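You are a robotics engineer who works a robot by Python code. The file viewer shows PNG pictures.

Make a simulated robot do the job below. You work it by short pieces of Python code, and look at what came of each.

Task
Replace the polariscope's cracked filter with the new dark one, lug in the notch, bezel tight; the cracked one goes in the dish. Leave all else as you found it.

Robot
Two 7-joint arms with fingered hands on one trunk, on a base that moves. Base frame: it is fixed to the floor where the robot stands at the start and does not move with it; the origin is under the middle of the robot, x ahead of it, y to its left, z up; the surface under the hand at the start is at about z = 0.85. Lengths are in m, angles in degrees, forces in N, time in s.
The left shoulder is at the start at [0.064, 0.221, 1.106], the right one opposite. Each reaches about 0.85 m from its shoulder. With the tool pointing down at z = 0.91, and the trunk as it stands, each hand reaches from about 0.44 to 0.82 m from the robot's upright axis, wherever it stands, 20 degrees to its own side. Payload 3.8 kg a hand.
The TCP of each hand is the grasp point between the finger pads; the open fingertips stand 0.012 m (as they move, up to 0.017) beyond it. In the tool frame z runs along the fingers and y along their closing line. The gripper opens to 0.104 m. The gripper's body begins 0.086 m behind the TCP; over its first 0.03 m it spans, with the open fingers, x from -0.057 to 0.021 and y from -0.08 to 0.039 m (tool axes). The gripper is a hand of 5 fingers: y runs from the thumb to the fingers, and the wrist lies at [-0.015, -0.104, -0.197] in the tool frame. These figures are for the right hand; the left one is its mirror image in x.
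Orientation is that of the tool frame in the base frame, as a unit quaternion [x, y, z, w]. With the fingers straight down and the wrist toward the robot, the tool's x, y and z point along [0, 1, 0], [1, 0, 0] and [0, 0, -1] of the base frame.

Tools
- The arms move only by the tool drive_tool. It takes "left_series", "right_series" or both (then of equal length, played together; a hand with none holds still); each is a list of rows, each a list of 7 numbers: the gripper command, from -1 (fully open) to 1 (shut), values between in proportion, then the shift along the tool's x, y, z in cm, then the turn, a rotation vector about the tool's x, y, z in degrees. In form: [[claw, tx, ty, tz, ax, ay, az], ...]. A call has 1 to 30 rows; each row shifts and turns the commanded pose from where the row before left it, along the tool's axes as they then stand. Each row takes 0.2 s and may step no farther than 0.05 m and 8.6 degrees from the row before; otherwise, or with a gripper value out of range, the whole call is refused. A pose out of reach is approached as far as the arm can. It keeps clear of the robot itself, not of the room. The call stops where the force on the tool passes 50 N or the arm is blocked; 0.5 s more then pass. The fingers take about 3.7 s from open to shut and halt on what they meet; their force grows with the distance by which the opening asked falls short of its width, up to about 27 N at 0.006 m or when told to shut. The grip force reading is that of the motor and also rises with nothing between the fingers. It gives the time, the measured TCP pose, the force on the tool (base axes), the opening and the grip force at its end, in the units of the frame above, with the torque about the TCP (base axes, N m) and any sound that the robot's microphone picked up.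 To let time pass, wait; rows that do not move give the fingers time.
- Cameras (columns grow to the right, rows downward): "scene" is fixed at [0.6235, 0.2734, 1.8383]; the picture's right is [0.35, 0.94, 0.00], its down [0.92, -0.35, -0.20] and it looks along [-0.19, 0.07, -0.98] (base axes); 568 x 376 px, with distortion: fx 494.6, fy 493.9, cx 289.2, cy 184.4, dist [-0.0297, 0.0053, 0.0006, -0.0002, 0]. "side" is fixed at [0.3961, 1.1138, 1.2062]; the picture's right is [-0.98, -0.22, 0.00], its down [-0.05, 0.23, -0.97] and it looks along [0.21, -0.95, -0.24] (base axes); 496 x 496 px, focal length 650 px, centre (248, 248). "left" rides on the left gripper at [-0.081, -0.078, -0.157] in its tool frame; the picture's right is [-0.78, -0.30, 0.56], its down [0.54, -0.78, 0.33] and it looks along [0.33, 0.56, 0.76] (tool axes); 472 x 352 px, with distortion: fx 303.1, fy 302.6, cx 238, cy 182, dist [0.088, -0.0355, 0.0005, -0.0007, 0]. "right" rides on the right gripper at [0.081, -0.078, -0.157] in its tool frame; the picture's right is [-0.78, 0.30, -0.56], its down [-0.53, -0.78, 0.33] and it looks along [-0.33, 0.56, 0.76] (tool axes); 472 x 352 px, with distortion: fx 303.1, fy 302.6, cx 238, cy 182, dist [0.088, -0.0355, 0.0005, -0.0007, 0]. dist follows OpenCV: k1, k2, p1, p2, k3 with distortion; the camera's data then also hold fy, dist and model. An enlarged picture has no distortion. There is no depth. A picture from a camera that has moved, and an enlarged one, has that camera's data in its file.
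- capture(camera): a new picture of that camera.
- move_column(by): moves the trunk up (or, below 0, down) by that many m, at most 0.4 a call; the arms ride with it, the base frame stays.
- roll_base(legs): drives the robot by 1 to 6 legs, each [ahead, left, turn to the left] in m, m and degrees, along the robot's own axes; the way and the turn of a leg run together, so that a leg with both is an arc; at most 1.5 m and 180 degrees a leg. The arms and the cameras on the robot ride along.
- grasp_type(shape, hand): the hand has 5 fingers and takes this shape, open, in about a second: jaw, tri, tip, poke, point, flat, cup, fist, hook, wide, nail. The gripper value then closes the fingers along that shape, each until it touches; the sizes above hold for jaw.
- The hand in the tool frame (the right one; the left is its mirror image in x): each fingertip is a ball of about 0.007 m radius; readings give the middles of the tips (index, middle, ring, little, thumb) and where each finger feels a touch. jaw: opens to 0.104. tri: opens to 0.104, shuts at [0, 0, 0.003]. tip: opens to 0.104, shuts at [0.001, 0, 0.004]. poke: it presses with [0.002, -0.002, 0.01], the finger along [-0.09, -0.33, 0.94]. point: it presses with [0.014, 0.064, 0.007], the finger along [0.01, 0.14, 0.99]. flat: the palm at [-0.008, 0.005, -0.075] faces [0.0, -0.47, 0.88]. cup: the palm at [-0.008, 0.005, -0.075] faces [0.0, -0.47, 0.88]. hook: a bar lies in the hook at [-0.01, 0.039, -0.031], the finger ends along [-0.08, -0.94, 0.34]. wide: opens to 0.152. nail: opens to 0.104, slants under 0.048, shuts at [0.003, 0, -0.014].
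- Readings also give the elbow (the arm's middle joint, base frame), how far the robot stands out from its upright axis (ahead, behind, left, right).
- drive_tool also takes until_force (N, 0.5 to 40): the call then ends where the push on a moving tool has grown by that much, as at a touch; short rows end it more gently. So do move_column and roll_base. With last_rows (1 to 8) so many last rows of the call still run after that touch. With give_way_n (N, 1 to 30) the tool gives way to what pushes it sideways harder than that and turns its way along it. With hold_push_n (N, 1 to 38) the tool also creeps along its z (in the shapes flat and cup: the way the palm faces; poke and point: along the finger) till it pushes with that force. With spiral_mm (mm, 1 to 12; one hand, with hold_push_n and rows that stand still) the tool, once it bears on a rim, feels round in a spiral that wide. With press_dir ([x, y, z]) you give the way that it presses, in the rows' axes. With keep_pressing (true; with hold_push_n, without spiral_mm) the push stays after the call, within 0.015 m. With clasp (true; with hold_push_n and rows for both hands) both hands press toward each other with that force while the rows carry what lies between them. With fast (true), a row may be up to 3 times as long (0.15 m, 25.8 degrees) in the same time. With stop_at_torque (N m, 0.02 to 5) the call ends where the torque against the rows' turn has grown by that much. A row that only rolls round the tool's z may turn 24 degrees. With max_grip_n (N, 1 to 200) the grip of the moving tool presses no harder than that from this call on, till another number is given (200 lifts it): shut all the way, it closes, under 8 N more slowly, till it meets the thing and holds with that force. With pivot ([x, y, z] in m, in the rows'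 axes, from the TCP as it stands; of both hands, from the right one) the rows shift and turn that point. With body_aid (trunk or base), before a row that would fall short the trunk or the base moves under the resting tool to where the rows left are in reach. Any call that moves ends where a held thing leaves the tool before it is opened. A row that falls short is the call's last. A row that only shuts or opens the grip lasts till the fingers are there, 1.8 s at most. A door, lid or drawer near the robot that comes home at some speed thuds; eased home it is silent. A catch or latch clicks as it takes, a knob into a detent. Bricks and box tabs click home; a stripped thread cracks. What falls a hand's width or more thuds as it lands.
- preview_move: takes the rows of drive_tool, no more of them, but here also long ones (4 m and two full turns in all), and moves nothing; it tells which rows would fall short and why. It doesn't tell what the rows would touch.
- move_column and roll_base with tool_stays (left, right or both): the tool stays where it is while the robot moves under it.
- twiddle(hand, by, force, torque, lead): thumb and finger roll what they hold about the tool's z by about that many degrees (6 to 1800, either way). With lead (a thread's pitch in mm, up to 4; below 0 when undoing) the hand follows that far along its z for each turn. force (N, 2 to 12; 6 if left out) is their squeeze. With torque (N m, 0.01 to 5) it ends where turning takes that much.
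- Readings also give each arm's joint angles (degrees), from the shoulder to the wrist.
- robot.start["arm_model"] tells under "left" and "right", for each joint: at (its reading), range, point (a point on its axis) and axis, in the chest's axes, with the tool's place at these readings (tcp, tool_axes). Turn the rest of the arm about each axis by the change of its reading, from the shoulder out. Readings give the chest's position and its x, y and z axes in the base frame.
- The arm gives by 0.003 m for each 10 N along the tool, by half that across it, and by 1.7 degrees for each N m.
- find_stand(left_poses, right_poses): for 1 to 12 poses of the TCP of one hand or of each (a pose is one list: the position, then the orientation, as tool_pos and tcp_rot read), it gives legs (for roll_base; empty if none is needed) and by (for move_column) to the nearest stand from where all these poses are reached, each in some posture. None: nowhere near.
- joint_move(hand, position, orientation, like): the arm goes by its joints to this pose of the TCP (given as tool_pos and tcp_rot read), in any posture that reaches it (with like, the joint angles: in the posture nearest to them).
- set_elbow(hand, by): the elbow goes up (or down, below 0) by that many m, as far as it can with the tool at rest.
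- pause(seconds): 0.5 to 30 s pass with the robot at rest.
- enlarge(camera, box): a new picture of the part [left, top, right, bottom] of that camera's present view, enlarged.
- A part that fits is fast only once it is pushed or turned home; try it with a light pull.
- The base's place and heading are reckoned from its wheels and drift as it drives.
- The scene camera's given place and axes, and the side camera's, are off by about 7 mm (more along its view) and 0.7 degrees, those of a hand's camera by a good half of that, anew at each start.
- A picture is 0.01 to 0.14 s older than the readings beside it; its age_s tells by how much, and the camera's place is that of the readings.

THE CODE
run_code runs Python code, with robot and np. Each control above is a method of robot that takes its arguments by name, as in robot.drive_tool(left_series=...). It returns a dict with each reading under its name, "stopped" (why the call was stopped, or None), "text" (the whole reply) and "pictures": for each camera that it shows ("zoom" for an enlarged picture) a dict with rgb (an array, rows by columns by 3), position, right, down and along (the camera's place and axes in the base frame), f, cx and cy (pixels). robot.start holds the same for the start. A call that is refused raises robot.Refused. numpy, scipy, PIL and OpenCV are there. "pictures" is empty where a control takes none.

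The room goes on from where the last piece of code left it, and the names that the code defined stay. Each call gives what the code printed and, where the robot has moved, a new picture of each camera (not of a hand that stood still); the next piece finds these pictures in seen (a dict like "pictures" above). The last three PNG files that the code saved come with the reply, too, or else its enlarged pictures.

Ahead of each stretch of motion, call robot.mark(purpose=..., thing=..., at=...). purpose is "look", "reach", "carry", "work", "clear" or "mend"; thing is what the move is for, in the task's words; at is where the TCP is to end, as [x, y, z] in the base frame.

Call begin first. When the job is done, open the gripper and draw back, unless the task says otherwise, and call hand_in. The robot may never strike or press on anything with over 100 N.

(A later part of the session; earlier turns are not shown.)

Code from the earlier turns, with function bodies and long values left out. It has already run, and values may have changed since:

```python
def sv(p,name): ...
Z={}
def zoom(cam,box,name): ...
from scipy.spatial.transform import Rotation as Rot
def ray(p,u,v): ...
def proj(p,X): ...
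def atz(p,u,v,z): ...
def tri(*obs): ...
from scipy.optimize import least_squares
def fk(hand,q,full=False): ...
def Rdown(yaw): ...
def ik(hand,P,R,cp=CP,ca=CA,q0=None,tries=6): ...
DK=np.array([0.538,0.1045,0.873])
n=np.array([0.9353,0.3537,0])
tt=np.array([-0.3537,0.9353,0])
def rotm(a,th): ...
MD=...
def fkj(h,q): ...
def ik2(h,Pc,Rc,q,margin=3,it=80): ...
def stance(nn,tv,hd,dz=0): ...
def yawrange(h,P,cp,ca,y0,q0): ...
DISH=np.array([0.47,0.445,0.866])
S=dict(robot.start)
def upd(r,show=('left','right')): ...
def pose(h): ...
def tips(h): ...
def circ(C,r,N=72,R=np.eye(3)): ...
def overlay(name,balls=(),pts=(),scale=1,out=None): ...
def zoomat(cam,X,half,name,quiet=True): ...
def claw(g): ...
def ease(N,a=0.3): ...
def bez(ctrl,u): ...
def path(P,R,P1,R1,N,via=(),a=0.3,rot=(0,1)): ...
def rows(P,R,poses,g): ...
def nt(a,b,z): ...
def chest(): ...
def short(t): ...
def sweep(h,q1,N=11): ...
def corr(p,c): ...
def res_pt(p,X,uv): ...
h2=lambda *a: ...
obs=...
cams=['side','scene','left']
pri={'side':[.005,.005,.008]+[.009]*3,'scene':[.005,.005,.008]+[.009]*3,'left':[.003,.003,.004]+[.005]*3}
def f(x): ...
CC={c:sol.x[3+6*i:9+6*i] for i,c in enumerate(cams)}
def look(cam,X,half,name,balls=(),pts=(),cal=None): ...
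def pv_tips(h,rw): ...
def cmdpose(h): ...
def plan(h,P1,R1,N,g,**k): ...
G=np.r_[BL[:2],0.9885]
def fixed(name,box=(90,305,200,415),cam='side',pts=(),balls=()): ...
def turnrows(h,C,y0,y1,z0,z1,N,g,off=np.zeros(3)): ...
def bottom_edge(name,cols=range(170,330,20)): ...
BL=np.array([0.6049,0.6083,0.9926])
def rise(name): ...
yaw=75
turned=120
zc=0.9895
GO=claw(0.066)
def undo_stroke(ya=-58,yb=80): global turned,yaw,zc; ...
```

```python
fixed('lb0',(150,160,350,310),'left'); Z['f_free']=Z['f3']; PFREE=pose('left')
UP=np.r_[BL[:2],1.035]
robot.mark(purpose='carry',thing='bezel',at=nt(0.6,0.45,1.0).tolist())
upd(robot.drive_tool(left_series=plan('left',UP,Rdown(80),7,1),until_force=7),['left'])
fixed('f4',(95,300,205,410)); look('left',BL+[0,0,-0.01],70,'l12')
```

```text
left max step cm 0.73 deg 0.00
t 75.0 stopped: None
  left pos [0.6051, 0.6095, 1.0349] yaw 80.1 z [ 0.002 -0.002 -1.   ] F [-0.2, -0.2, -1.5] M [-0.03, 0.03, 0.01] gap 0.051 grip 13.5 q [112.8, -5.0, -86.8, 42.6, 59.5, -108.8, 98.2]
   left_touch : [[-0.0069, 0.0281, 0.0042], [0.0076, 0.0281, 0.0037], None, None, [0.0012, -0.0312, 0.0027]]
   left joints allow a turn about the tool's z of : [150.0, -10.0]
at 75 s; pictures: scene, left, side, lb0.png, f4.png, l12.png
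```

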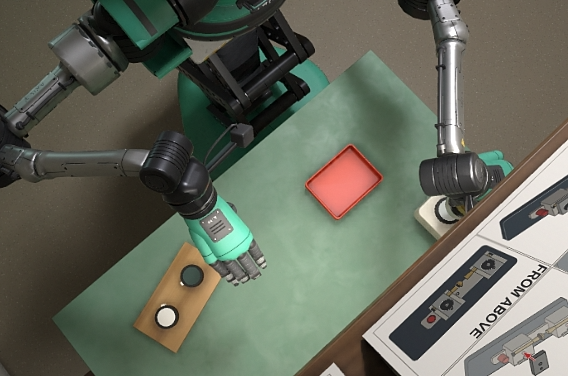

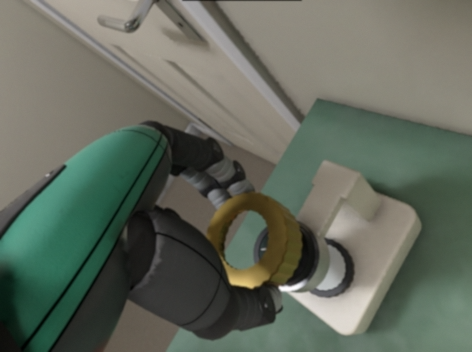

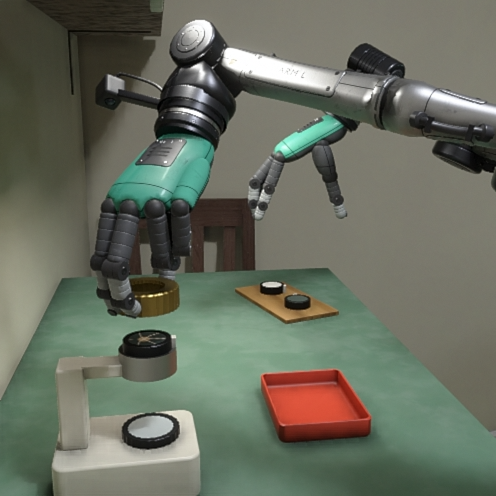

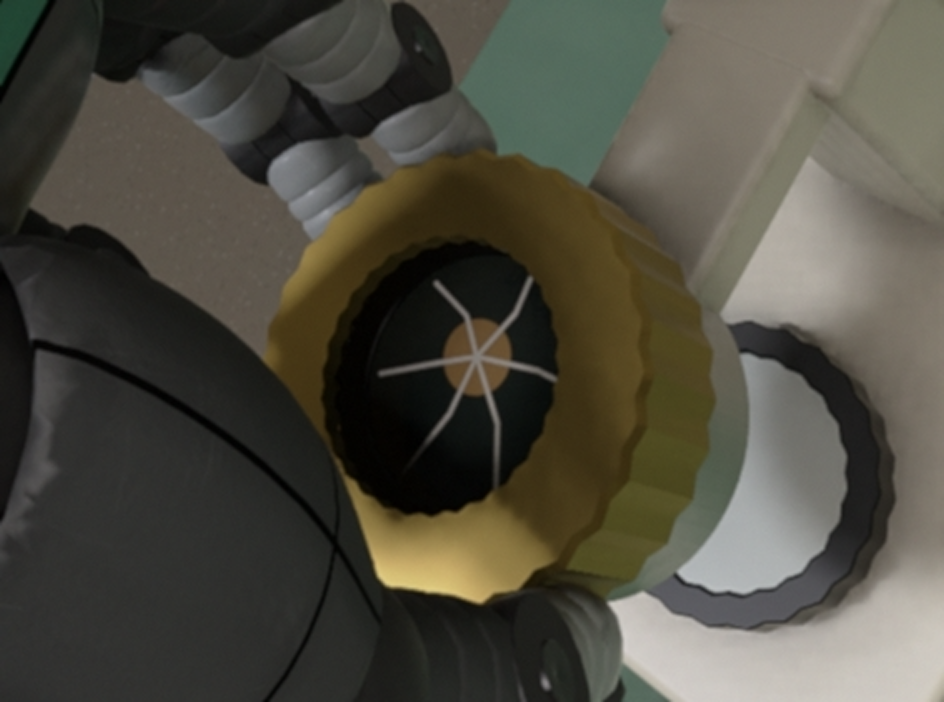

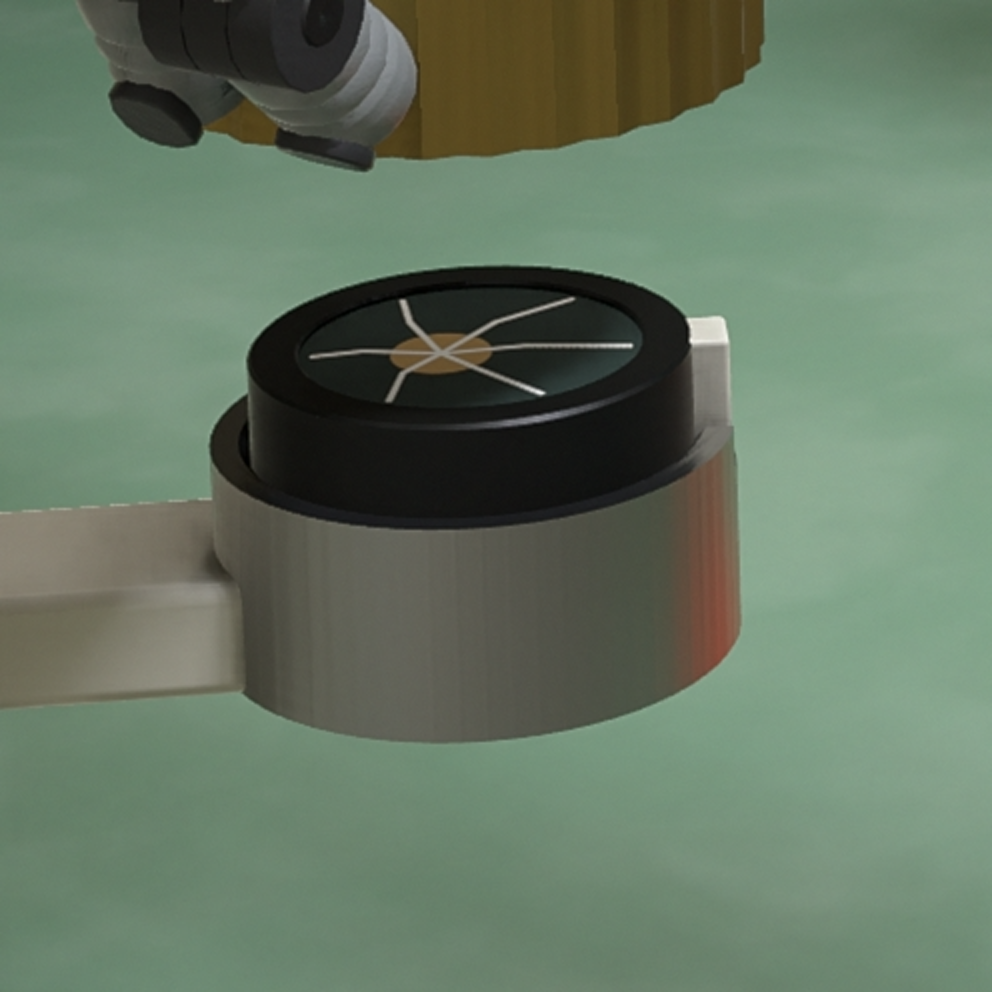

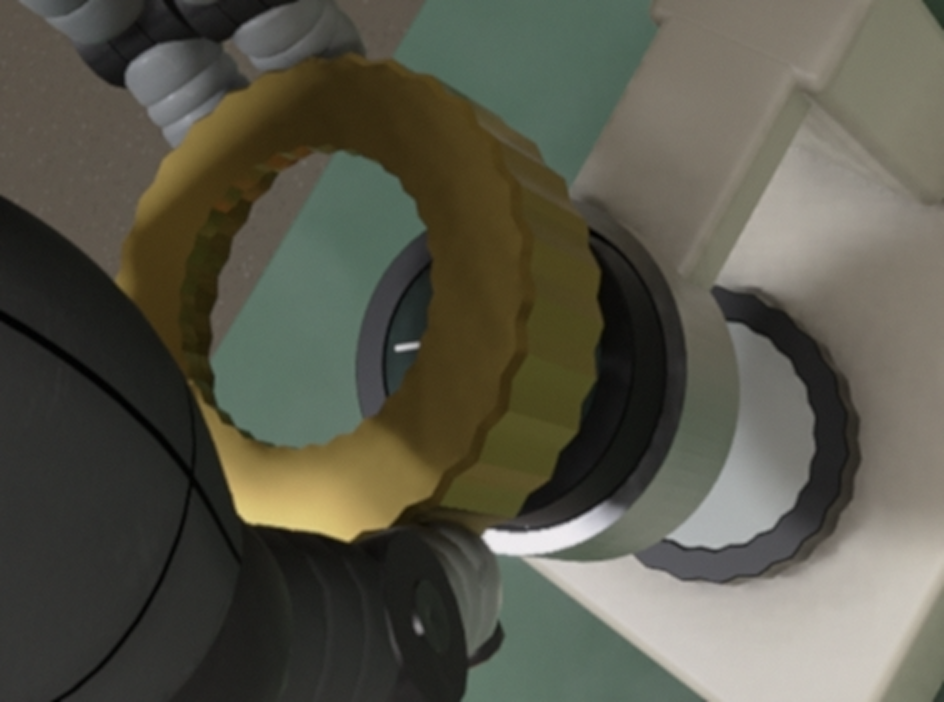

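```python
AS=nt(0.57,0.46,0.98)
rl=plan('left',AS,Rdown(-15),15,1,via=[nt(0.62,0.44,1.04)])
t=short(robot.preview_move(left_series=rl)['text']); print(t)
if 'short' not in t[0]:
    robot.mark(purpose='carry',thing='bezel',at=AS.tolist())
    upd(robot.drive_tool(left_series=rl))
    fixed('f5',(105,312,190,397)); fixed('c7',(420,172,510,232),'scene'); look('left',BL+[0,0,-0.01],35,'l13')
```

```text
left max step cm 2.12 deg 8.10
['every row is in reach']
t 78.5 stopped: None
  left pos [0.37, 0.6329, 0.9794] yaw -15.3 z [-0.001  0.002 -1.   ] F [-0.6, -1.0, -1.2] M [-0.02, 0.0, 0.0] gap 0.0507 grip 14.1 q [102.9, 69.3, -78.6, 132.7, 81.6, -66.8, 30.5]
  right pos [0.5261, 0.2177, 1.0394] yaw 15.1 z [-0.002 -0.003 -1.   ] F [-0.1, -0.3, 0.9] M [0.03, 0.0, 0.0] gap 0.104 grip 0.1 q [102.3, 89.4, -65.8, 131.4, -100.1, 84.3, -132.8]
   left_touch : [[-0.0085, 0.0286, 0.004], [0.0086, 0.0269, 0.0036], None, None, [0.0, -0.0312, 0.0028]]
   left joints allow a turn about the tool's z of : [200.0, -160.0]
at 78 s; pictures: scene, left, side, f5.png, c7.png, l13.png
```

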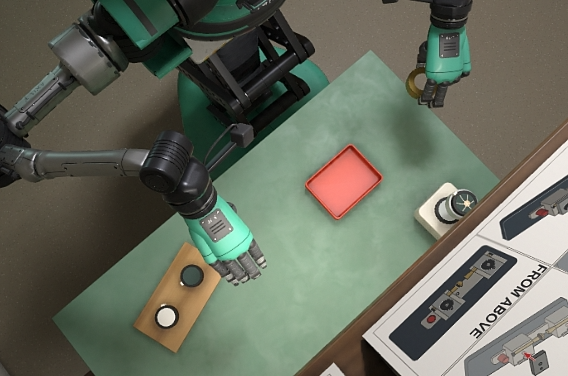

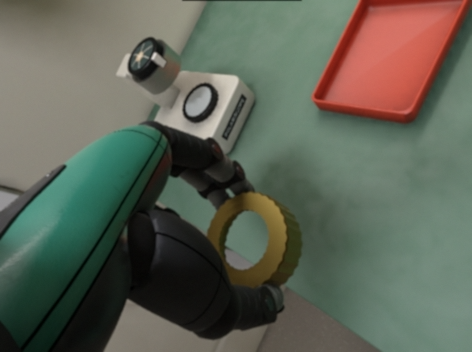

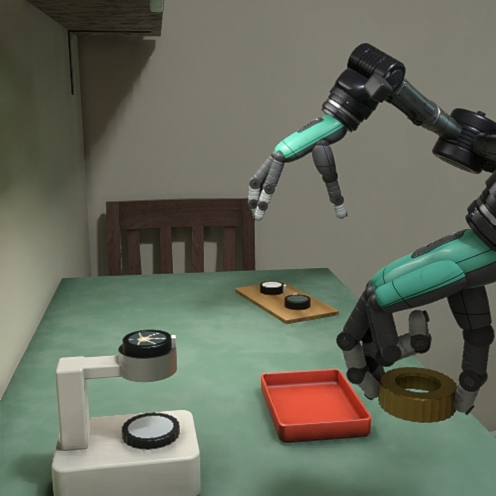

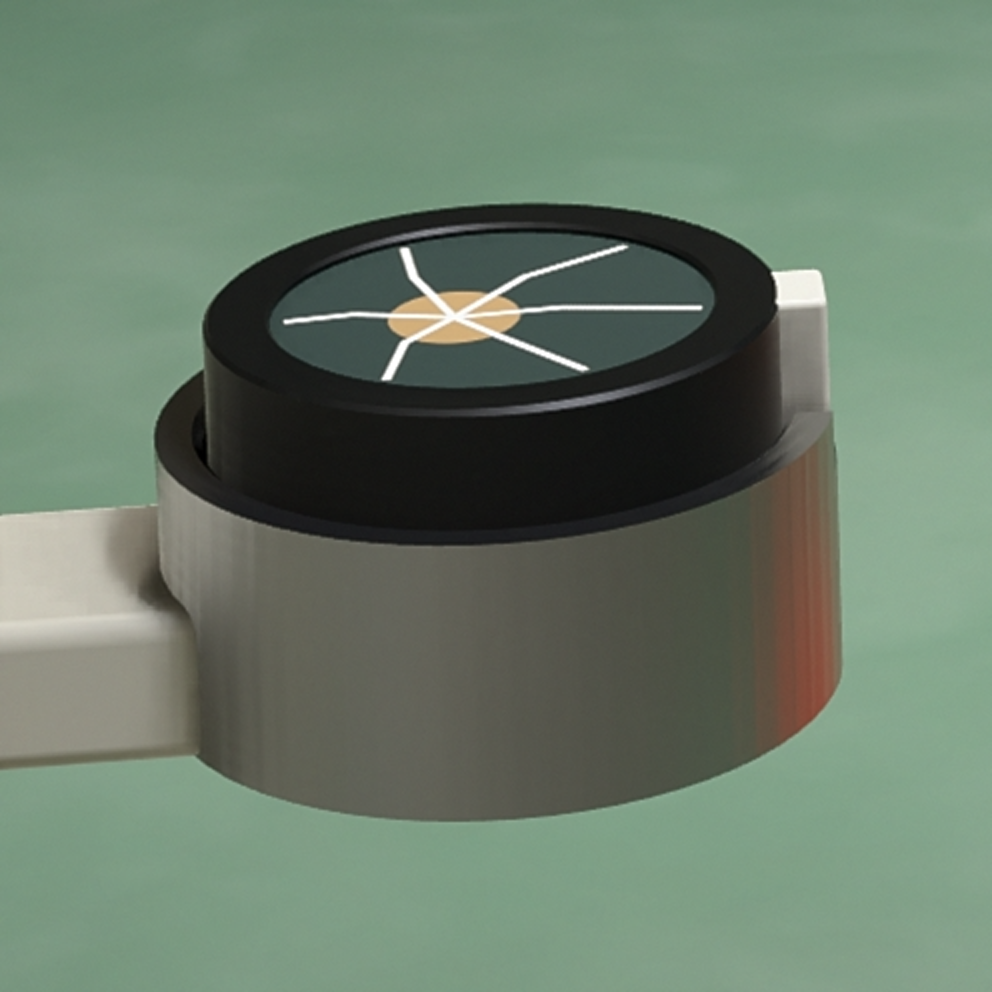

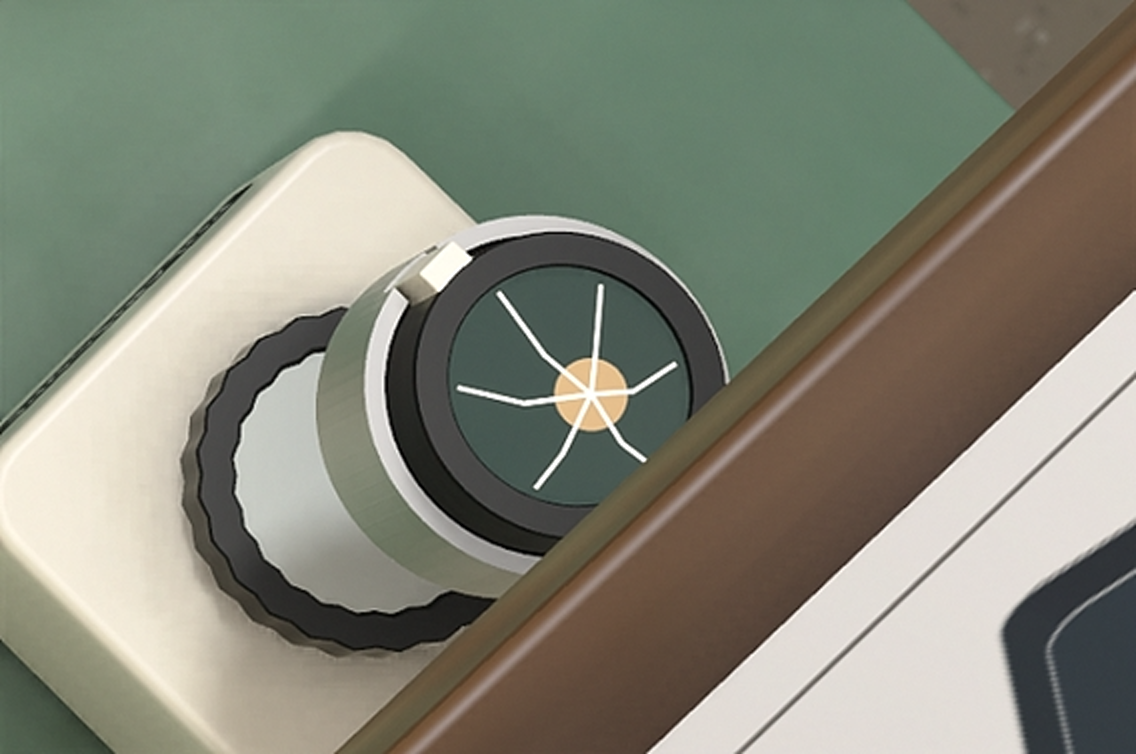

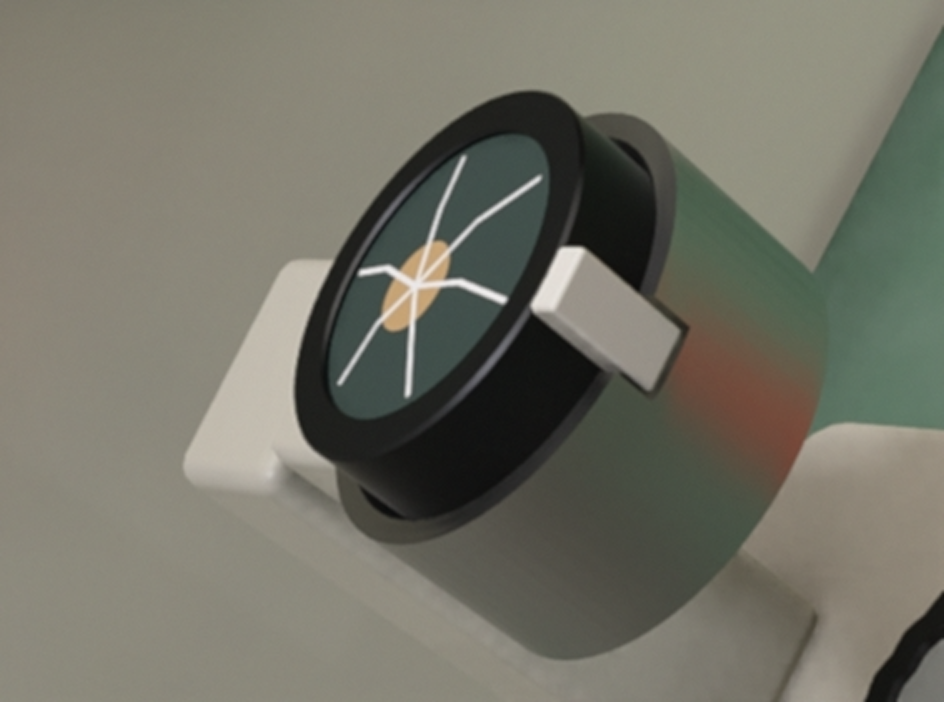

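```python
FC,e=tri((Z['f5'],*h2(492,309)),(Z['c7'],*h2(569.5,385.5))); print(FC,e,tri((Z['f5'],*h2(492,309)),(Z['l13'],*h2(439,276))))
LG,e=tri((Z['f5'],*h2(799,288)),(Z['c7'],*h2(446,267))); d=LG-FC; print(LG,e,np.linalg.norm(d),np.degrees(np.arctan2(d[1],d[0]))%360)
d=atz(Z['c7'],*h2(446,267),FC[2])-FC; print(np.degrees(np.arctan2(d[1],d[0]))%360)
d=atz(Z['l13'],*h2(558,280),FC[2])-atz(Z['l13'],*h2(439,276),FC[2]); print(np.degrees(np.arctan2(d[1],d[0]))%360)
d=atz(Z['c2'],275,137,0.873)-atz(Z['c2'],305,112,0.873); print('new lug',np.degrees(np.arctan2(d[1],d[0]))%360,np.linalg.norm(d))
d=atz(Z['r1'],221,169,0.873)-atz(Z['r1'],170,159.5,0.873); print('new lug',np.degrees(np.arctan2(d[1],d[0]))%360,np.linalg.norm(d))
overlay('f5',(),[circ(FC+[0,0,.0003],0.021),circ(FC-[0,0,.0087],0.0247),circ(FC,0.0163)],scale=2,out='o1')
SEAT=np.r_[BL[:2],0.9895]
for y in(-15,-25,-35,-45):
    P,R=cmdpose('right'); ps=path(P,R,SEAT+[0,0,0.04],Rdown(y),10)+[(SEAT,Rdown(y))]
    print(y,short(robot.preview_move(right_series=rows(P,R,ps,0))['text']))
    ps+=path(SEAT,Rdown(y),DISH+[0,0,0.01],Rdown(y+40),8,via=[SEAT+[0,0,0.08],DISH+[0,0,0.15]])+path(DISH+[0,0,0.01],Rdown(y+40),DK,Rdown(y+84),10,via=[DISH+[0,0,0.1],DK+[0,0,0.1]])
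    print('   ',short(robot.preview_move(right_series=rows(P,R,ps,0))['text']))
```

```text
[0.6043 0.6075 0.9894] [0.0003, 0.0003] (array([0.6047, 0.6078, 0.9905]), [0.001, 0.001])
[0.5828 0.5984 0.9895] [0.0002, 0.0002] 0.023297536240978342 202.80656692877008
202.73986115746328
202.73023536926314
new lug 289.5615321889069 0.023408536741431375
new lug 288.47161199978603 0.02352648462230846
-15 ['every row is in reach']
    ['right hand would fall short: row 25, 26, 27, 28, 29 (row 25: joint 7 at its end (1 is at the shoulder); short by 0.02 m and 2.0 degrees; another posture of the arm reaches the last pose; with body_aid the robot looks for a place f']
-25 ['every row is in reach']
    ['right hand would fall short: row 26, 27, 28, 29 (row 26: joint 7 at its end (1 is at the shoulder); short by 0.034 m and 4.0 degrees; another posture of the arm reaches the last pose; with body_aid the robot looks for a place from']
-35 ['every row is in reach']
    ['right hand would fall short: row 27, 28, 29 (row 27: joint 7 at its end (1 is at the shoulder); short by 0.046 m and 5.0 degrees; another posture of the arm reaches the last pose; with body_aid the robot looks for a place from whi']
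-45 ['right hand would fall short: row 10, 11 (row 10: joint 2 at its end (1 is at the shoulder); short by 0.012 m and 2.0 degrees; the last pose is in reach with the trunk moved by -0.05 m; with body_aid the robot looks for a place fro']
    ['right hand would fall short: row 10, 11, 27, 28, 29 (row 10: joint 2 at its end (1 is at the shoulder); short by 0.012 m and 2.0 degrees; another posture of the arm reaches the last pose; with body_aid the robot looks for a place ']
at 78 s; pictures: scene, side, o1.png
```

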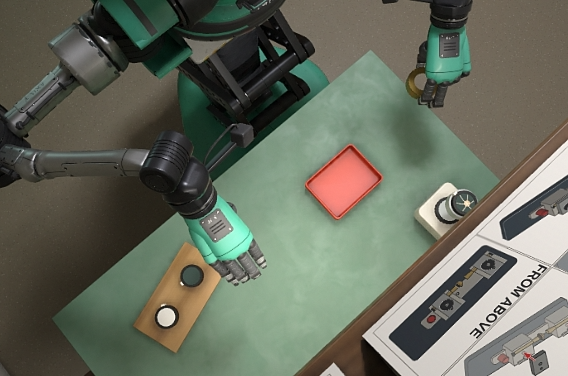

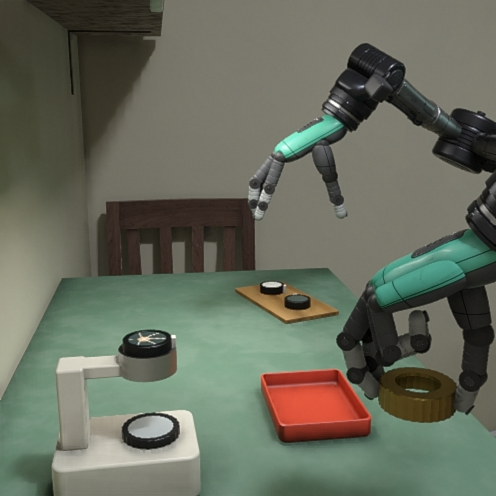

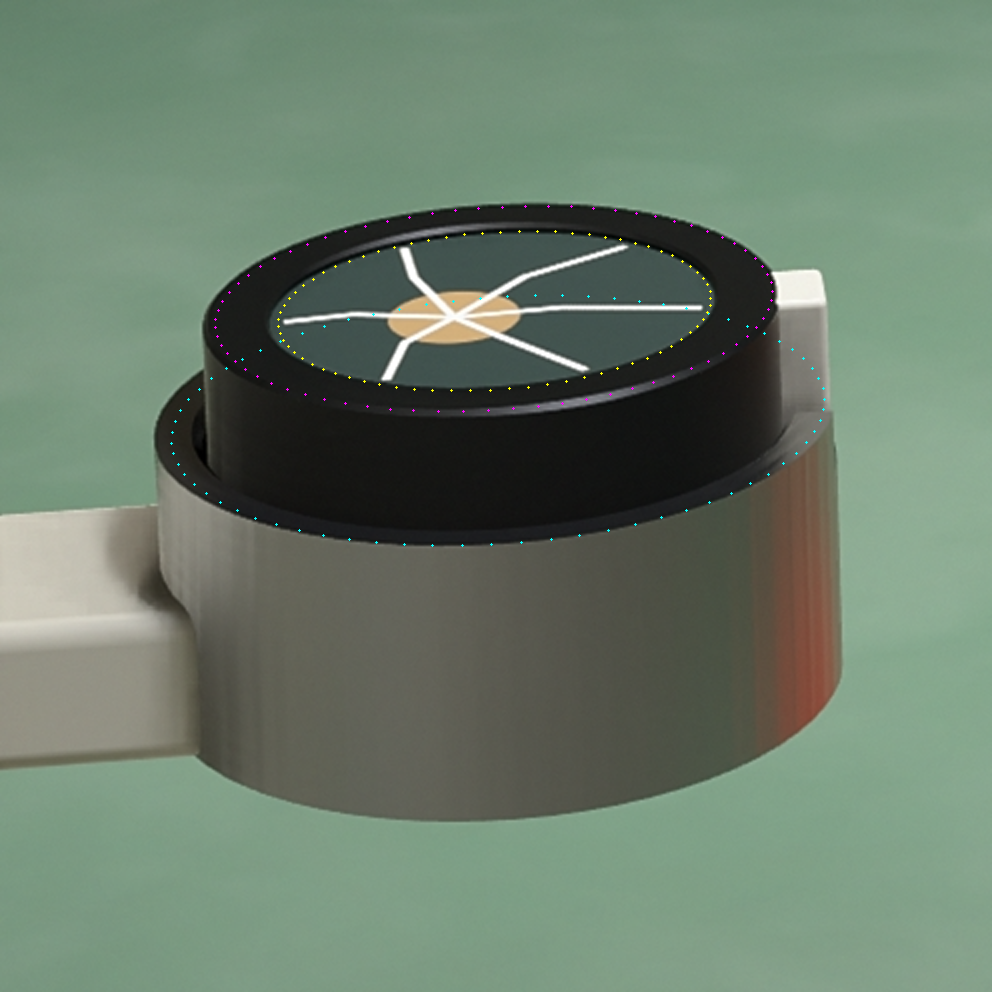

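```python
def nullscan(h,P,R,q0,dz=0):
    cp,ca=chest(); cp=cp+[0,0,dz]; Pc=ca.T@(P-cp); Rc=ca.T@R
    q,ok=ik2(h,Pc,Rc,q0,margin=-400)
    out=[]
    for s in(1,-1):
        qq=q.copy(); prev=None
        for k in range(40):
            J=fkj(h,qq)[2]; v=np.linalg.svd(J)[2][-1]
            if prev is None: v=v*s*np.sign(v[2])
            elif v@prev<0: v=-v
            prev=v; qq,ok=ik2(h,Pc,Rc,qq+v*8,margin=-400)
            w=(qq+180)%360-180; mg=min((w-MD[h]['lo']).min(),(MD[h]['hi']-w).min())
            E=cp+ca@fkj(h,qq)[3][3]; out.append((s*k,mg,w,np.array([E@n,E@tt,E[2]])))
    return sorted(out,key=lambda a:a[0])
for y in(40,52,60):
  for dz in(0,0.1,-0.1):
    o=nullscan('right',DK,Rdown(y),S['right_joint angles'],dz); b=max(o,key=lambda a:a[1]); print(y,dz,round(b[1],1),b[2].round(),b[3])
for a in nullscan('right',DK,Rdown(55),S['right_joint angles'])[::4]: print(a[0],round(a[1],1),a[2].round(),a[3])
```

```text
40 0 22.0 [ 28. 124. -46. 122. -48.  19. 148.] [ 0.1739 -0.1461  1.2549]
40 0.1 27.5 [  0. 119. -37. 116.  15.   4.  83.] [ 0.2436 -0.1563  1.3292]
40 -0.1 17.5 [ 41. 129. -41. 121. -45.  36. 153.] [ 0.1321 -0.1306  1.1677]
52 0 26.9 [ 32. 119. -47. 117. -41.  29. 130.] [ 0.1708 -0.1586  1.2302]
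52 0.1 32.3 [  4. 114. -37. 112. -15.  15. 101.] [ 0.2325 -0.1662  1.3095]
52 -0.1 27.4 [ 53. 118. -46. 116. -51.  49. 145.] [ 0.1318 -0.16    1.1107]
60 0 30.4 [ 37. 115. -48. 114. -41.  37. 123.] [ 0.1703 -0.1671  1.2094]
60 0.1 35.7 [  7. 111. -37. 108. -24.  23. 101.] [ 0.2261 -0.1725  1.2929]
60 -0.1 31.1 [ 53. 116. -45. 113. -47.  54. 135.] [ 0.141  -0.1654  1.1016]
-39 -140.7 [ -99. -164.  -99.  116.  138.  122.   62.] [0.471  0.1612 1.0169]
-35 -144.7 [-114. -168. -111.  116.  157.  130.   76.] [0.4427 0.1427 0.9512]
-31 -150.8 [-127. -174. -120.  116.  178.  133.   93.] [0.4055 0.1133 0.9015]
-27 -72.9 [-139.  178. -128.  116. -161.  131.  110.] [0.3604 0.0742 0.8665]
-23 -84.9 [-151.  167. -135.  116. -140.  124.  126.] [0.3058 0.0233 0.8488]
-19 -98.0 [-164.  154. -140.  116. -122.  111.  138.] [ 0.2438 -0.0386  0.8579]
-15 -112.8 [-179.  138. -142.  116. -107.   95.  146.] [ 0.1867 -0.1005  0.9013]
-11 7.1 [ 163.  124. -138.  116.  -95.   78.  149.] [ 0.1493 -0.1467  0.9692]
-7 20.9 [ 141.  114. -126.  116.  -85.   65.  149.] [ 0.1351 -0.1696  1.0333]
-3 24.6 [ 117.  109. -109.  116.  -77.   56.  147.] [ 0.1334 -0.1779  1.0799]
0 26.3 [ 99. 108. -95. 116. -72.  51. 146.] [ 0.1355 -0.1797  1.1079]
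4 28.2 [ 63. 110. -67. 116. -61.  42. 140.] [ 0.1463 -0.1768  1.1622]
8 28.2 [ 41. 115. -52. 116. -48.  35. 132.] [ 0.1616 -0.1678  1.2046]
12 25.1 [ 25. 122. -43. 116. -29.  29. 118.] [ 0.1845 -0.1514  1.2468]
16 17.8 [ 14. 129. -39. 116.  -6.  26. 100.] [ 0.21   -0.131   1.2795]
20 10.5 [  6. 137. -38. 116.  17.  27.  81.] [ 0.2383 -0.107   1.305 ]
24 1.8 [ -3. 145. -38. 116.  40.  32.  63.] [ 0.2744 -0.0746  1.3257]
28 -9.6 [-14. 157. -41. 116.  61.  42.  49.] [ 0.3253 -0.0263  1.3364]
32 -23.2 [-27. 170. -46. 116.  79.  58.  41.] [0.3871 0.0364 1.3209]
36 -154.2 [ -43. -177.  -56.  116.   93.   76.   40.] [0.4418 0.097  1.2706]
at 78 s; pictures: none, as the robot has not moved
```

```python
cp,ca=chest()
def sol(h,P,y,q0): return ik2(h,ca.T@(P-cp),ca.T@Rdown(y),q0)
def flip(q): q=np.array(q,float).copy(); q[4]=(q[4]+360)%360-180; q[5]*=-1; q[6]=(q[6]+360)%360-180; return q
def dev(h,qa,qb):
    X=np.array([cp+ca@fkj(h,qa+(qb-qa)*s)[0] for s in np.linspace(0,1,21)]); a,b=X[0],X[-1]; u=np.clip((X-a)@(b-a)/((b-a)@(b-a)),0,1)
    return np.linalg.norm(X-a-np.outer(u,b-a),axis=1).max().round(3),X[:,2].min().round(3),X[:,2].max().round(3),(X@n).max().round(3)
qn=np.array(S['right_joint angles'])
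ends=[(a[0],flip(a[2])) for a in nullscan('right',DK+[0,0,0.06],Rdown(60),qn) if a[0] in(-11,-7,-3,0,4,8,12)]
for nm,P,y in [('dish',DISH+[0,0,0.08],20),('dish',DISH+[0,0,0.08],50),('dish',DISH+[0,0,0.08],70),('mid',(DISH+DK)/2+[0,0,0.07],45)]:
    qa,ok=sol('right',P,y,qn); print(nm,y,ok,qa.round())
    for k,qb in ends: print('    ',k,qb.round(),dev('right',qa,qb))
qb,ok=sol('right',SEAT+[0,0,0.05],-25,flip(qn)); print(qb.round(),dev('right',qn,qb))
```

```text
dish 20 True [  96.   46.  -79.  129. -125.   93. -100.]
     -11 [ 169.  118. -135.  114.   92.  -86.  -32.] (np.float64(0.378), np.float64(0.933), np.float64(1.281), np.float64(0.724))
     -7 [ 145.  111. -121.  114.  101.  -75.  -33.] (np.float64(0.333), np.float64(0.933), np.float64(1.231), np.float64(0.747))
     -3 [ 121.  108. -103.  114.  108.  -68.  -35.] (np.float64(0.301), np.float64(0.933), np.float64(1.199), np.float64(0.753))
     0 [ 91. 107. -79. 114. 115. -60. -38.] (np.float64(0.269), np.float64(0.933), np.float64(1.17), np.float64(0.751))
     0 [103. 107. -88. 114. 112. -63. -37.] (np.float64(0.281), np.float64(0.933), np.float64(1.181), np.float64(0.753))
     4 [ 67. 110. -61. 114. 123. -54. -42.] (np.float64(0.246), np.float64(0.929), np.float64(1.151), np.float64(0.745))
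     8 [ 46. 117. -46. 114. 136. -46. -51.] (np.float64(0.22), np.float64(0.923), np.float64(1.127), np.float64(0.733))
     12 [ 29. 126. -39. 114. 155. -40. -64.] (np.float64(0.196), np.float64(0.915), np.float64(1.106), np.float64(0.717))
dish 50 True [  94.   55.  -77.  128. -114.   72. -134.]
     -11 [ 169.  118. -135.  114.   92.  -86.  -32.] (np.float64(0.382), np.float64(0.933), np.float64(1.285), np.float64(0.719))
     -7 [ 145.  111. -121.  114.  101.  -75.  -33.] (np.float64(0.34), np.float64(0.933), np.float64(1.239), np.float64(0.742))
     -3 [ 121.  108. -103.  114.  108.  -68.  -35.] (np.float64(0.31), np.float64(0.933), np.float64(1.209), np.float64(0.751))
     0 [ 91. 107. -79. 114. 115. -60. -38.] (np.float64(0.28), np.float64(0.933), np.float64(1.181), np.float64(0.752))
     0 [103. 107. -88. 114. 112. -63. -37.] (np.float64(0.291), np.float64(0.933), np.float64(1.191), np.float64(0.753))
     4 [ 67. 110. -61. 114. 123. -54. -42.] (np.float64(0.256), np.float64(0.928), np.float64(1.157), np.float64(0.745))
     8 [ 46. 117. -46. 114. 136. -46. -51.] (np.float64(0.23), np.float64(0.924), np.float64(1.134), np.float64(0.732))
     12 [ 29. 126. -39. 114. 155. -40. -64.] (np.float64(0.205), np.float64(0.916), np.float64(1.11), np.float64(0.718))
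dish 70 True [  93.   57.  -76.  123. -100.   63. -162.]
     -11 [ 169.  118. -135.  114.   92.  -86.  -32.] (np.float64(0.385), np.float64(0.933), np.float64(1.287), np.float64(0.723))
     -7 [ 145.  111. -121.  114.  101.  -75.  -33.] (np.float64(0.348), np.float64(0.933), np.float64(1.243), np.float64(0.747))
     -3 [ 121.  108. -103.  114.  108.  -68.  -35.] (np.float64(0.32), np.float64(0.933), np.float64(1.213), np.float64(0.755))
     0 [ 91. 107. -79. 114. 115. -60. -38.] (np.float64(0.291), np.float64(0.933), np.float64(1.185), np.float64(0.755))
     0 [103. 107. -88. 114. 112. -63. -37.] (np.float64(0.302), np.float64(0.933), np.float64(1.195), np.float64(0.756))
     4 [ 67. 110. -61. 114. 123. -54. -42.] (np.float64(0.268), np.float64(0.929), np.float64(1.165), np.float64(0.75))
     8 [ 46. 117. -46. 114. 136. -46. -51.] (np.float64(0.242), np.float64(0.924), np.float64(1.14), np.float64(0.739))
     12 [ 29. 126. -39. 114. 155. -40. -64.] (np.float64(0.216), np.float64(0.917), np.float64(1.116), np.float64(0.724))
mid 45 True [  92.   90.  -76.  135. -100.   59. -157.]
     -11 [ 169.  118. -135.  114.   92.  -86.  -32.] (np.float64(0.349), np.float64(0.933), np.float64(1.26), np.float64(0.672))
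     -7 [ 145.  111. -121.  114.  101.  -75.  -33.] (np.float64(0.321), np.float64(0.933), np.float64(1.227), np.float64(0.698))
     -3 [ 121.  108. -103.  114.  108.  -68.  -35.] (np.float64(0.299), np.float64(0.933), np.float64(1.203), np.float64(0.709))
     0 [ 91. 107. -79. 114. 115. -60. -38.] (np.float64(0.276), np.float64(0.933), np.float64(1.179), np.float64(0.712))
     0 [103. 107. -88. 114. 112. -63. -37.] (np.float64(0.285), np.float64(0.933), np.float64(1.188), np.float64(0.711))
     4 [ 67. 110. -61. 114. 123. -54. -42.] (np.float64(0.256), np.float64(0.931), np.float64(1.159), np.float64(0.709))
     8 [ 46. 117. -46. 114. 136. -46. -51.] (np.float64(0.231), np.float64(0.928), np.float64(1.135), np.float64(0.7))
     12 [ 29. 126. -39. 114. 155. -40. -64.] (np.float64(0.207), np.float64(0.925), np.float64(1.113), np.float64(0.685))
[ 111.  -10.  -80.   40.   53. -104.   88.] (np.float64(0.348), np.float64(1.039), np.float64(1.369), np.float64(0.929))
at 78 s; pictures: none, as the robot has not moved
```

```python
for st in [(0.13,0.33,20.7,0),(0.13,0.33,20.7,-0.15),(0.13,0.2,20.7,0),(0.13,0.12,20.7,0),(0.13,0.05,20.7,0),(0.13,0.0,20.7,0),(0.05,0.2,20.7,0),(0.05,0.1,20.7,0),(0.0,0.33,20.7,0),(0.1,0.33,0,0),(0.1,0.2,0,0)]:
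    c_,a_=stance(*st); out=[]
    for y in(30,45,55,65):
        q,ok=ik2('right',a_.T@(DK-c_),a_.T@Rdown(y),[85,75,-75,125,-100,70,-150],margin=-400); out.append(q.round()[[1,3,5,6]].tolist())
    print(st,out)
print(robot.find_stand(right_poses=[DK.tolist()+Rot.from_matrix(Rdown(55)).as_quat().tolist(),SEAT.tolist()+Rot.from_matrix(Rdown(-32)).as_quat().tolist()])['text'])
```

```text
(0.13, 0.33, 20.7, 0) [[111.0, 125.0, 41.0, -173.0], [109.0, 119.0, 43.0, -201.0], [107.0, 115.0, 48.0, -216.0], [105.0, 110.0, 53.0, -230.0]]
(0.13, 0.33, 20.7, -0.15) [[108.0, 121.0, 69.0, -174.0], [107.0, 115.0, 70.0, -194.0], [104.0, 111.0, 73.0, -206.0], [102.0, 107.0, 77.0, -217.0]]
(0.13, 0.2, 20.7, 0) [[100.0, 140.0, 51.0, -139.0], [101.0, 136.0, 45.0, -164.0], [100.0, 132.0, 44.0, -182.0], [99.0, 128.0, 46.0, -199.0]]
(0.13, 0.12, 20.7, 0) [[85.0, 144.0, 64.0, -122.0], [88.0, 141.0, 54.0, -144.0], [89.0, 138.0, 50.0, -160.0], [89.0, 135.0, 48.0, -177.0]]
(0.13, 0.05, 20.7, 0) [[68.0, 143.0, 76.0, -111.0], [73.0, 142.0, 64.0, -130.0], [75.0, 140.0, 58.0, -144.0], [76.0, 137.0, 54.0, -160.0]]
(0.13, 0.0, 20.7, 0) [[56.0, 141.0, 84.0, -105.0], [61.0, 140.0, 71.0, -122.0], [64.0, 138.0, 64.0, -135.0], [65.0, 136.0, 59.0, -150.0]]
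(0.05, 0.2, 20.7, 0) [[85.0, 124.0, 55.0, -142.0], [85.0, 120.0, 50.0, -167.0], [85.0, 116.0, 49.0, -184.0], [83.0, 112.0, 51.0, -200.0]]
(0.05, 0.1, 20.7, 0) [[70.0, 128.0, 66.0, -126.0], [72.0, 125.0, 58.0, -146.0], [73.0, 122.0, 54.0, -162.0], [72.0, 119.0, 53.0, -178.0]]
(0.0, 0.33, 20.7, 0) [[85.0, 100.0, 49.0, -173.0], [83.0, 94.0, 51.0, -198.0], [81.0, 89.0, 55.0, -214.0], [79.0, 83.0, 60.0, -228.0]]
(0.1, 0.33, 0, 0) [[67.0, 105.0, 54.0, -171.0], [66.0, 99.0, 55.0, -195.0], [64.0, 94.0, 59.0, -210.0], [61.0, 89.0, 64.0, -224.0]]
(0.1, 0.2, 0, 0) [[57.0, 118.0, 61.0, -146.0], [58.0, 113.0, 56.0, -169.0], [57.0, 110.0, 56.0, -184.0], [55.0, 106.0, 58.0, -199.0]]
legs: [[0.0, 0.0, 30.0]]
by: 0.0
at 78 s; pictures: scene, side
```

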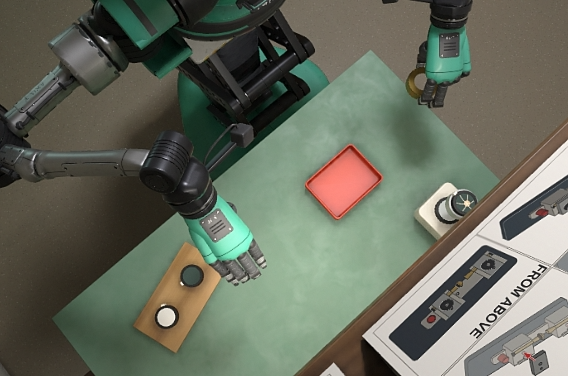

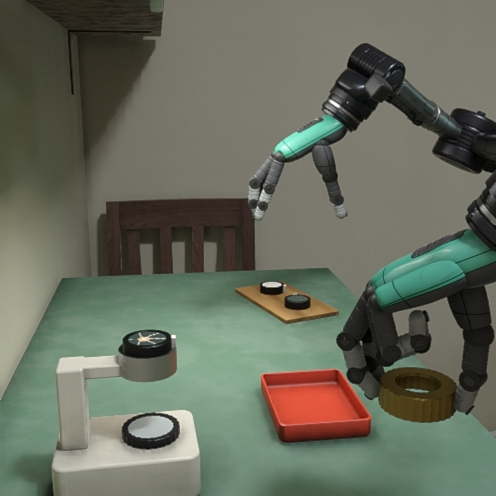

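```python
YP=-30
robot.mark(purpose='reach',thing='cracked filter',at=[0.605,0.608,0.991])
upd(robot.grasp_type(shape='tri',hand='right'),['right'])
HR=np.r_[FC[:2],1.025]
upd(robot.drive_tool(right_series=plan('right',HR,Rdown(YP),14,claw(0.058),via=[HR+[0,0,0.03]])))
T=tips('right')[[0,1,4]]; T9=T.copy(); print(S['right_fingertips'])
cs=[circ(FC,0.0165)]
look('side',FC+[0,0,0.015],55,'s10',T,cs); look('right',FC+[0,0,0.02],80,'r10',T,cs); look('left',FC+[0,0,0.015],55,'l14',T,cs)
for k in('s10','r10','l14'): print(k,(proj(Z[k],np.vstack([T,FC]))*2).round(1).tolist())
```

```text
t 79.3 stopped: None
  right pos [0.5261, 0.2176, 1.0394] yaw 15.1 z [-0.002 -0.003 -1.   ] F [0.0, 0.0, -0.1] M [-0.02, 0.0, -0.01] gap 0.1023 grip 0.0 q [102.3, 89.4, -65.8, 131.4, -100.1, 84.3, -132.7]
   left_touch : [[-0.0081, 0.0276, 0.0041], [0.0078, 0.0269, 0.0033], None, None, [0.0001, -0.0307, 0.0025]]
right max step cm 3.66 deg 4.12
t 82.7 stopped: None
  left pos [0.3702, 0.6327, 0.9799] yaw -15.1 z [-0.002 -0.001 -1.   ] F [-0.2, 0.4, -0.7] M [0.0, -0.03, 0.0] gap 0.0498 grip 14.0 q [103.2, 69.2, -78.4, 132.6, 81.9, -67.1, 30.7]
  right pos [0.6066, 0.6075, 1.0251] yaw -30.0 z [-0.004  0.002 -1.   ] F [-0.5, 0.6, -1.5] M [-0.01, -0.03, 0.0] gap 0.0578 grip 0.1 q [115.5, -12.5, -94.3, 35.8, -112.6, 101.4, -86.8]
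   left_touch : [[-0.0084, 0.0285, 0.0036], [0.0069, 0.0276, 0.0058], None, None, [0.0, -0.0317, 0.0024]]
   right joints allow a turn about the tool's z of : [0.0, -90.0]
[[0.0084, 0.0365, 0.0037], [-0.0092, 0.0364, 0.0038], [-0.0253, -0.0076, -0.0554], [-0.0365, -0.0076, -0.061], [0.0002, -0.0367, 0.0027]]
s10 [[215.6, 250.6], [358.6, 212.2], [753.5, 381.4], [545.0, 617.2]]
r10 [[543.7, 96.3], [628.5, 155.7], [426.6, 579.1], [407.7, 380.3]]
l14 [[379.1, 90.9], [451.2, 27.7], [361.5, 384.0], [564.2, 355.3]]
at 83 s; pictures: scene, right, side, s10.png, r10.png, l14.png
```

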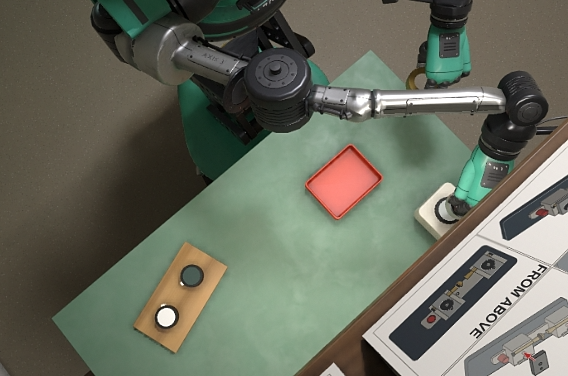

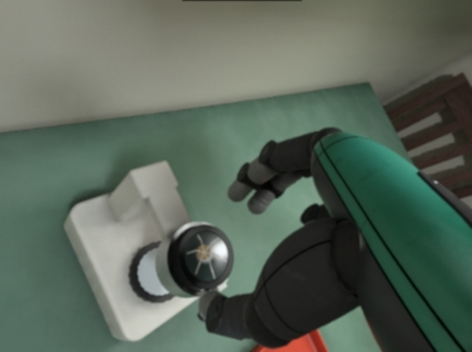

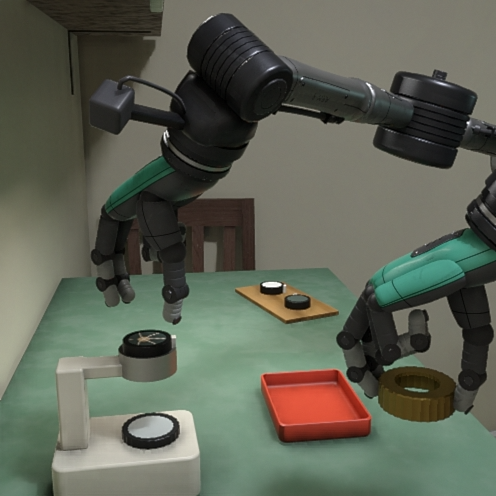

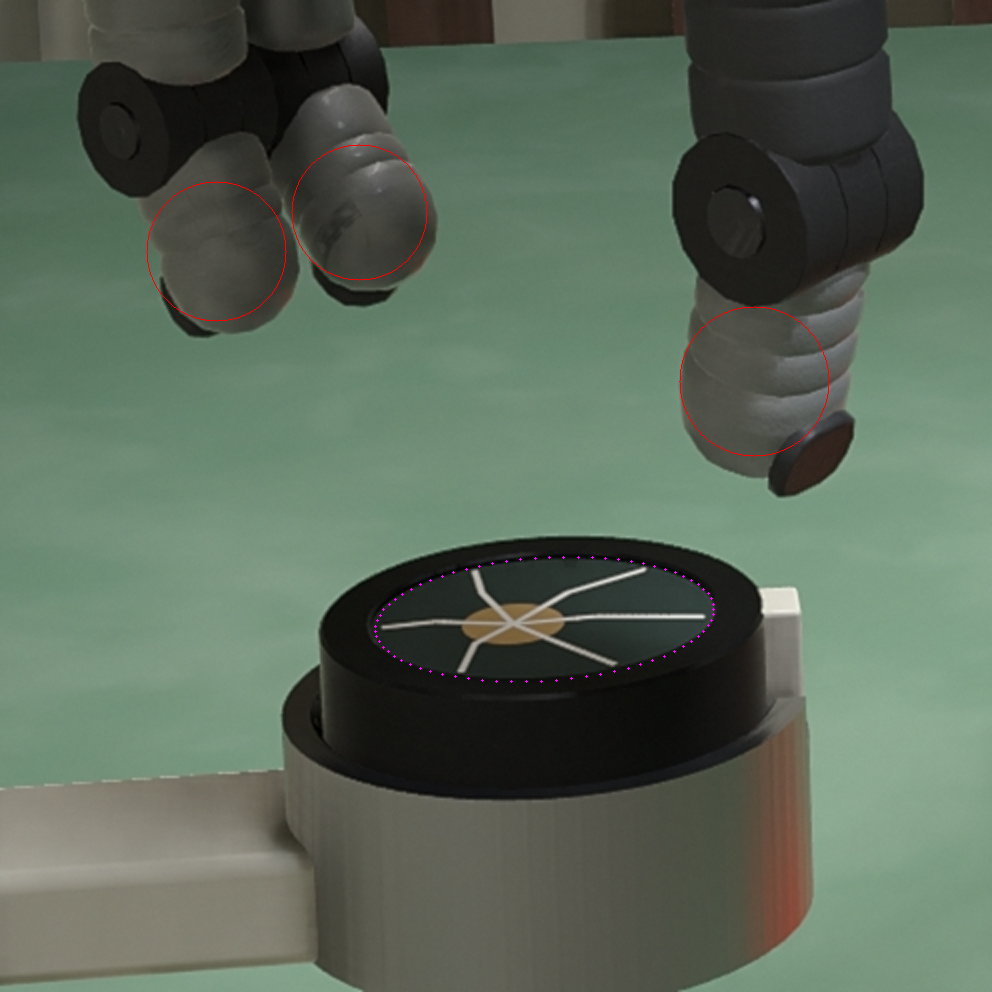

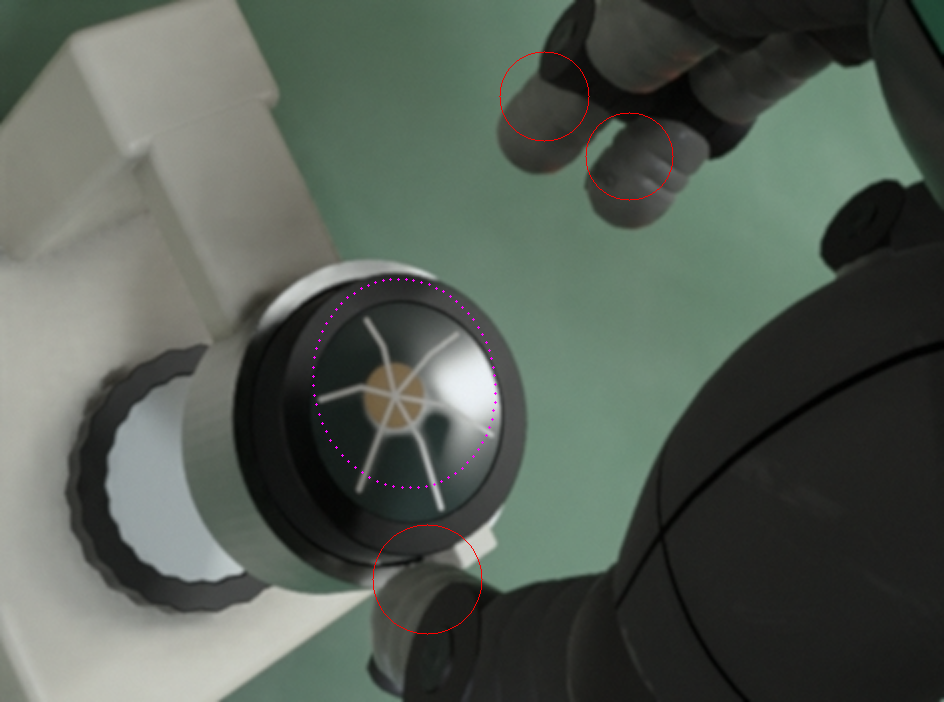

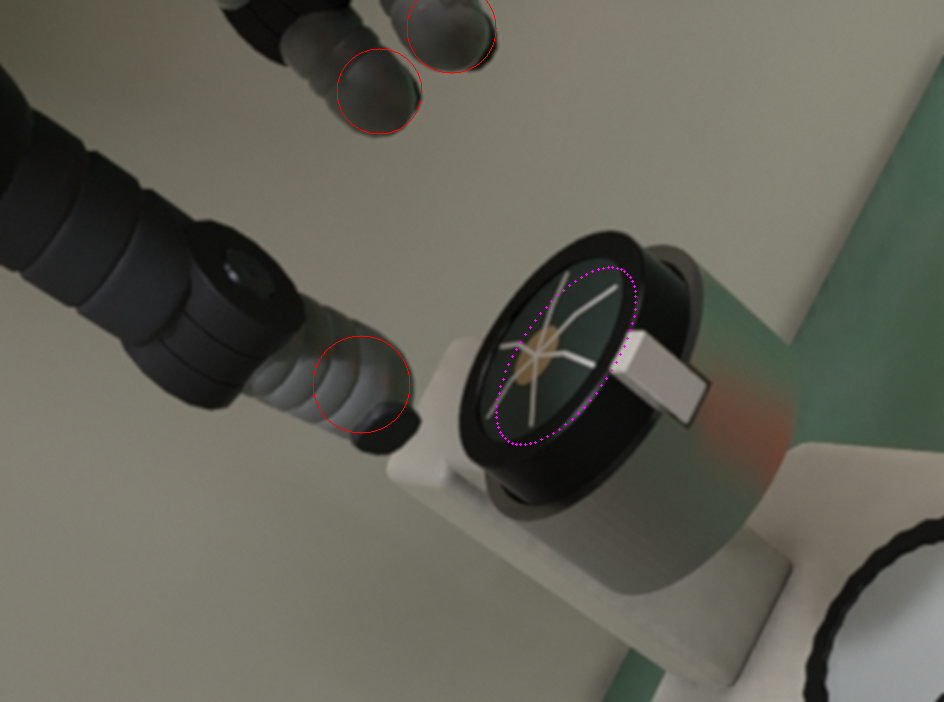

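```python
obs=[('side','s10',T9[0],h2(230,263),.0005),('side','s10',T9[1],h2(368,222),.0005),('side','s10',T9[4],h2(762,397),.0007),
('left','l14',T9[0],h2(379,94),.0005),('left','l14',T9[1],h2(450,28),.0005),('left','l14',T9[4],h2(362,385),.0007),
('right','r10',T9[0],h2(541,129),.0005),('right','r10',T9[1],h2(629,185),.0005),('right','r10',T9[4],h2(426,616),.001),
('side','s10',None,proj(Z['s10'],FC)[0]+[-1.5,-0.5],.0003),('left','l14',None,proj(Z['l14'],FC)[0]+[-7,-5.5],.0003),('right','r10',None,proj(Z['r10'],FC)[0]+[1,14.5],.0003)]
cams=['side','left','right']; pri={'side':[.002]*3+[.002]*3,'left':[.002]*3+[.004]*3,'right':[.003,.003,.004]+[.005]*3}
def f(x):
    C={c:x[3+6*i:9+6*i] for i,c in enumerate(cams)}
    r=[res_pt(corr(Z[nm],C[c]),X if X is not None else x[:3],uv)/s for c,nm,X,uv,s in obs]
    return np.concatenate(r+[C[c]/pri[c] for c in cams])
so=least_squares(f,np.r_[FC,np.zeros(18)],x_scale=0.001); print(so.x[:3],so.x[:3]-FC); print(so.x[3:].reshape(3,6),so.fun.round(1))
CC['right']=so.x[15:21]; FR=so.x[:3].copy()
G=FR+[0,0,0.002]
robot.mark(purpose='reach',thing='cracked filter',at=G.tolist())
upd(robot.drive_tool(right_series=plan('right',G,Rdown(YP),6,claw(0.052))),['right']); print(S['right_fingertips'])
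T=tips('right')[[0,1,4]]; print(T-FR)
cs=[circ(FR,0.0165)]
look('side',FC,50,'s11'); look('right',FC,80,'r11',T,cs); look('left',FC,45,'l15')
```

```text
Traceback (most recent call last):
  File "code32", line 2, in <module>
    obs=[('side','s10',T9[0],h2(230,263),.0005),('side','s10',T9[1],h2(368,222),.0005),('side','s10',T9[4],h2(762,397),.0007),
                                                                                                     ~~^^^
IndexError: index 4 is out of bounds for axis 0 with size 3
at 83 s; pictures: none, as the robot has not moved
```

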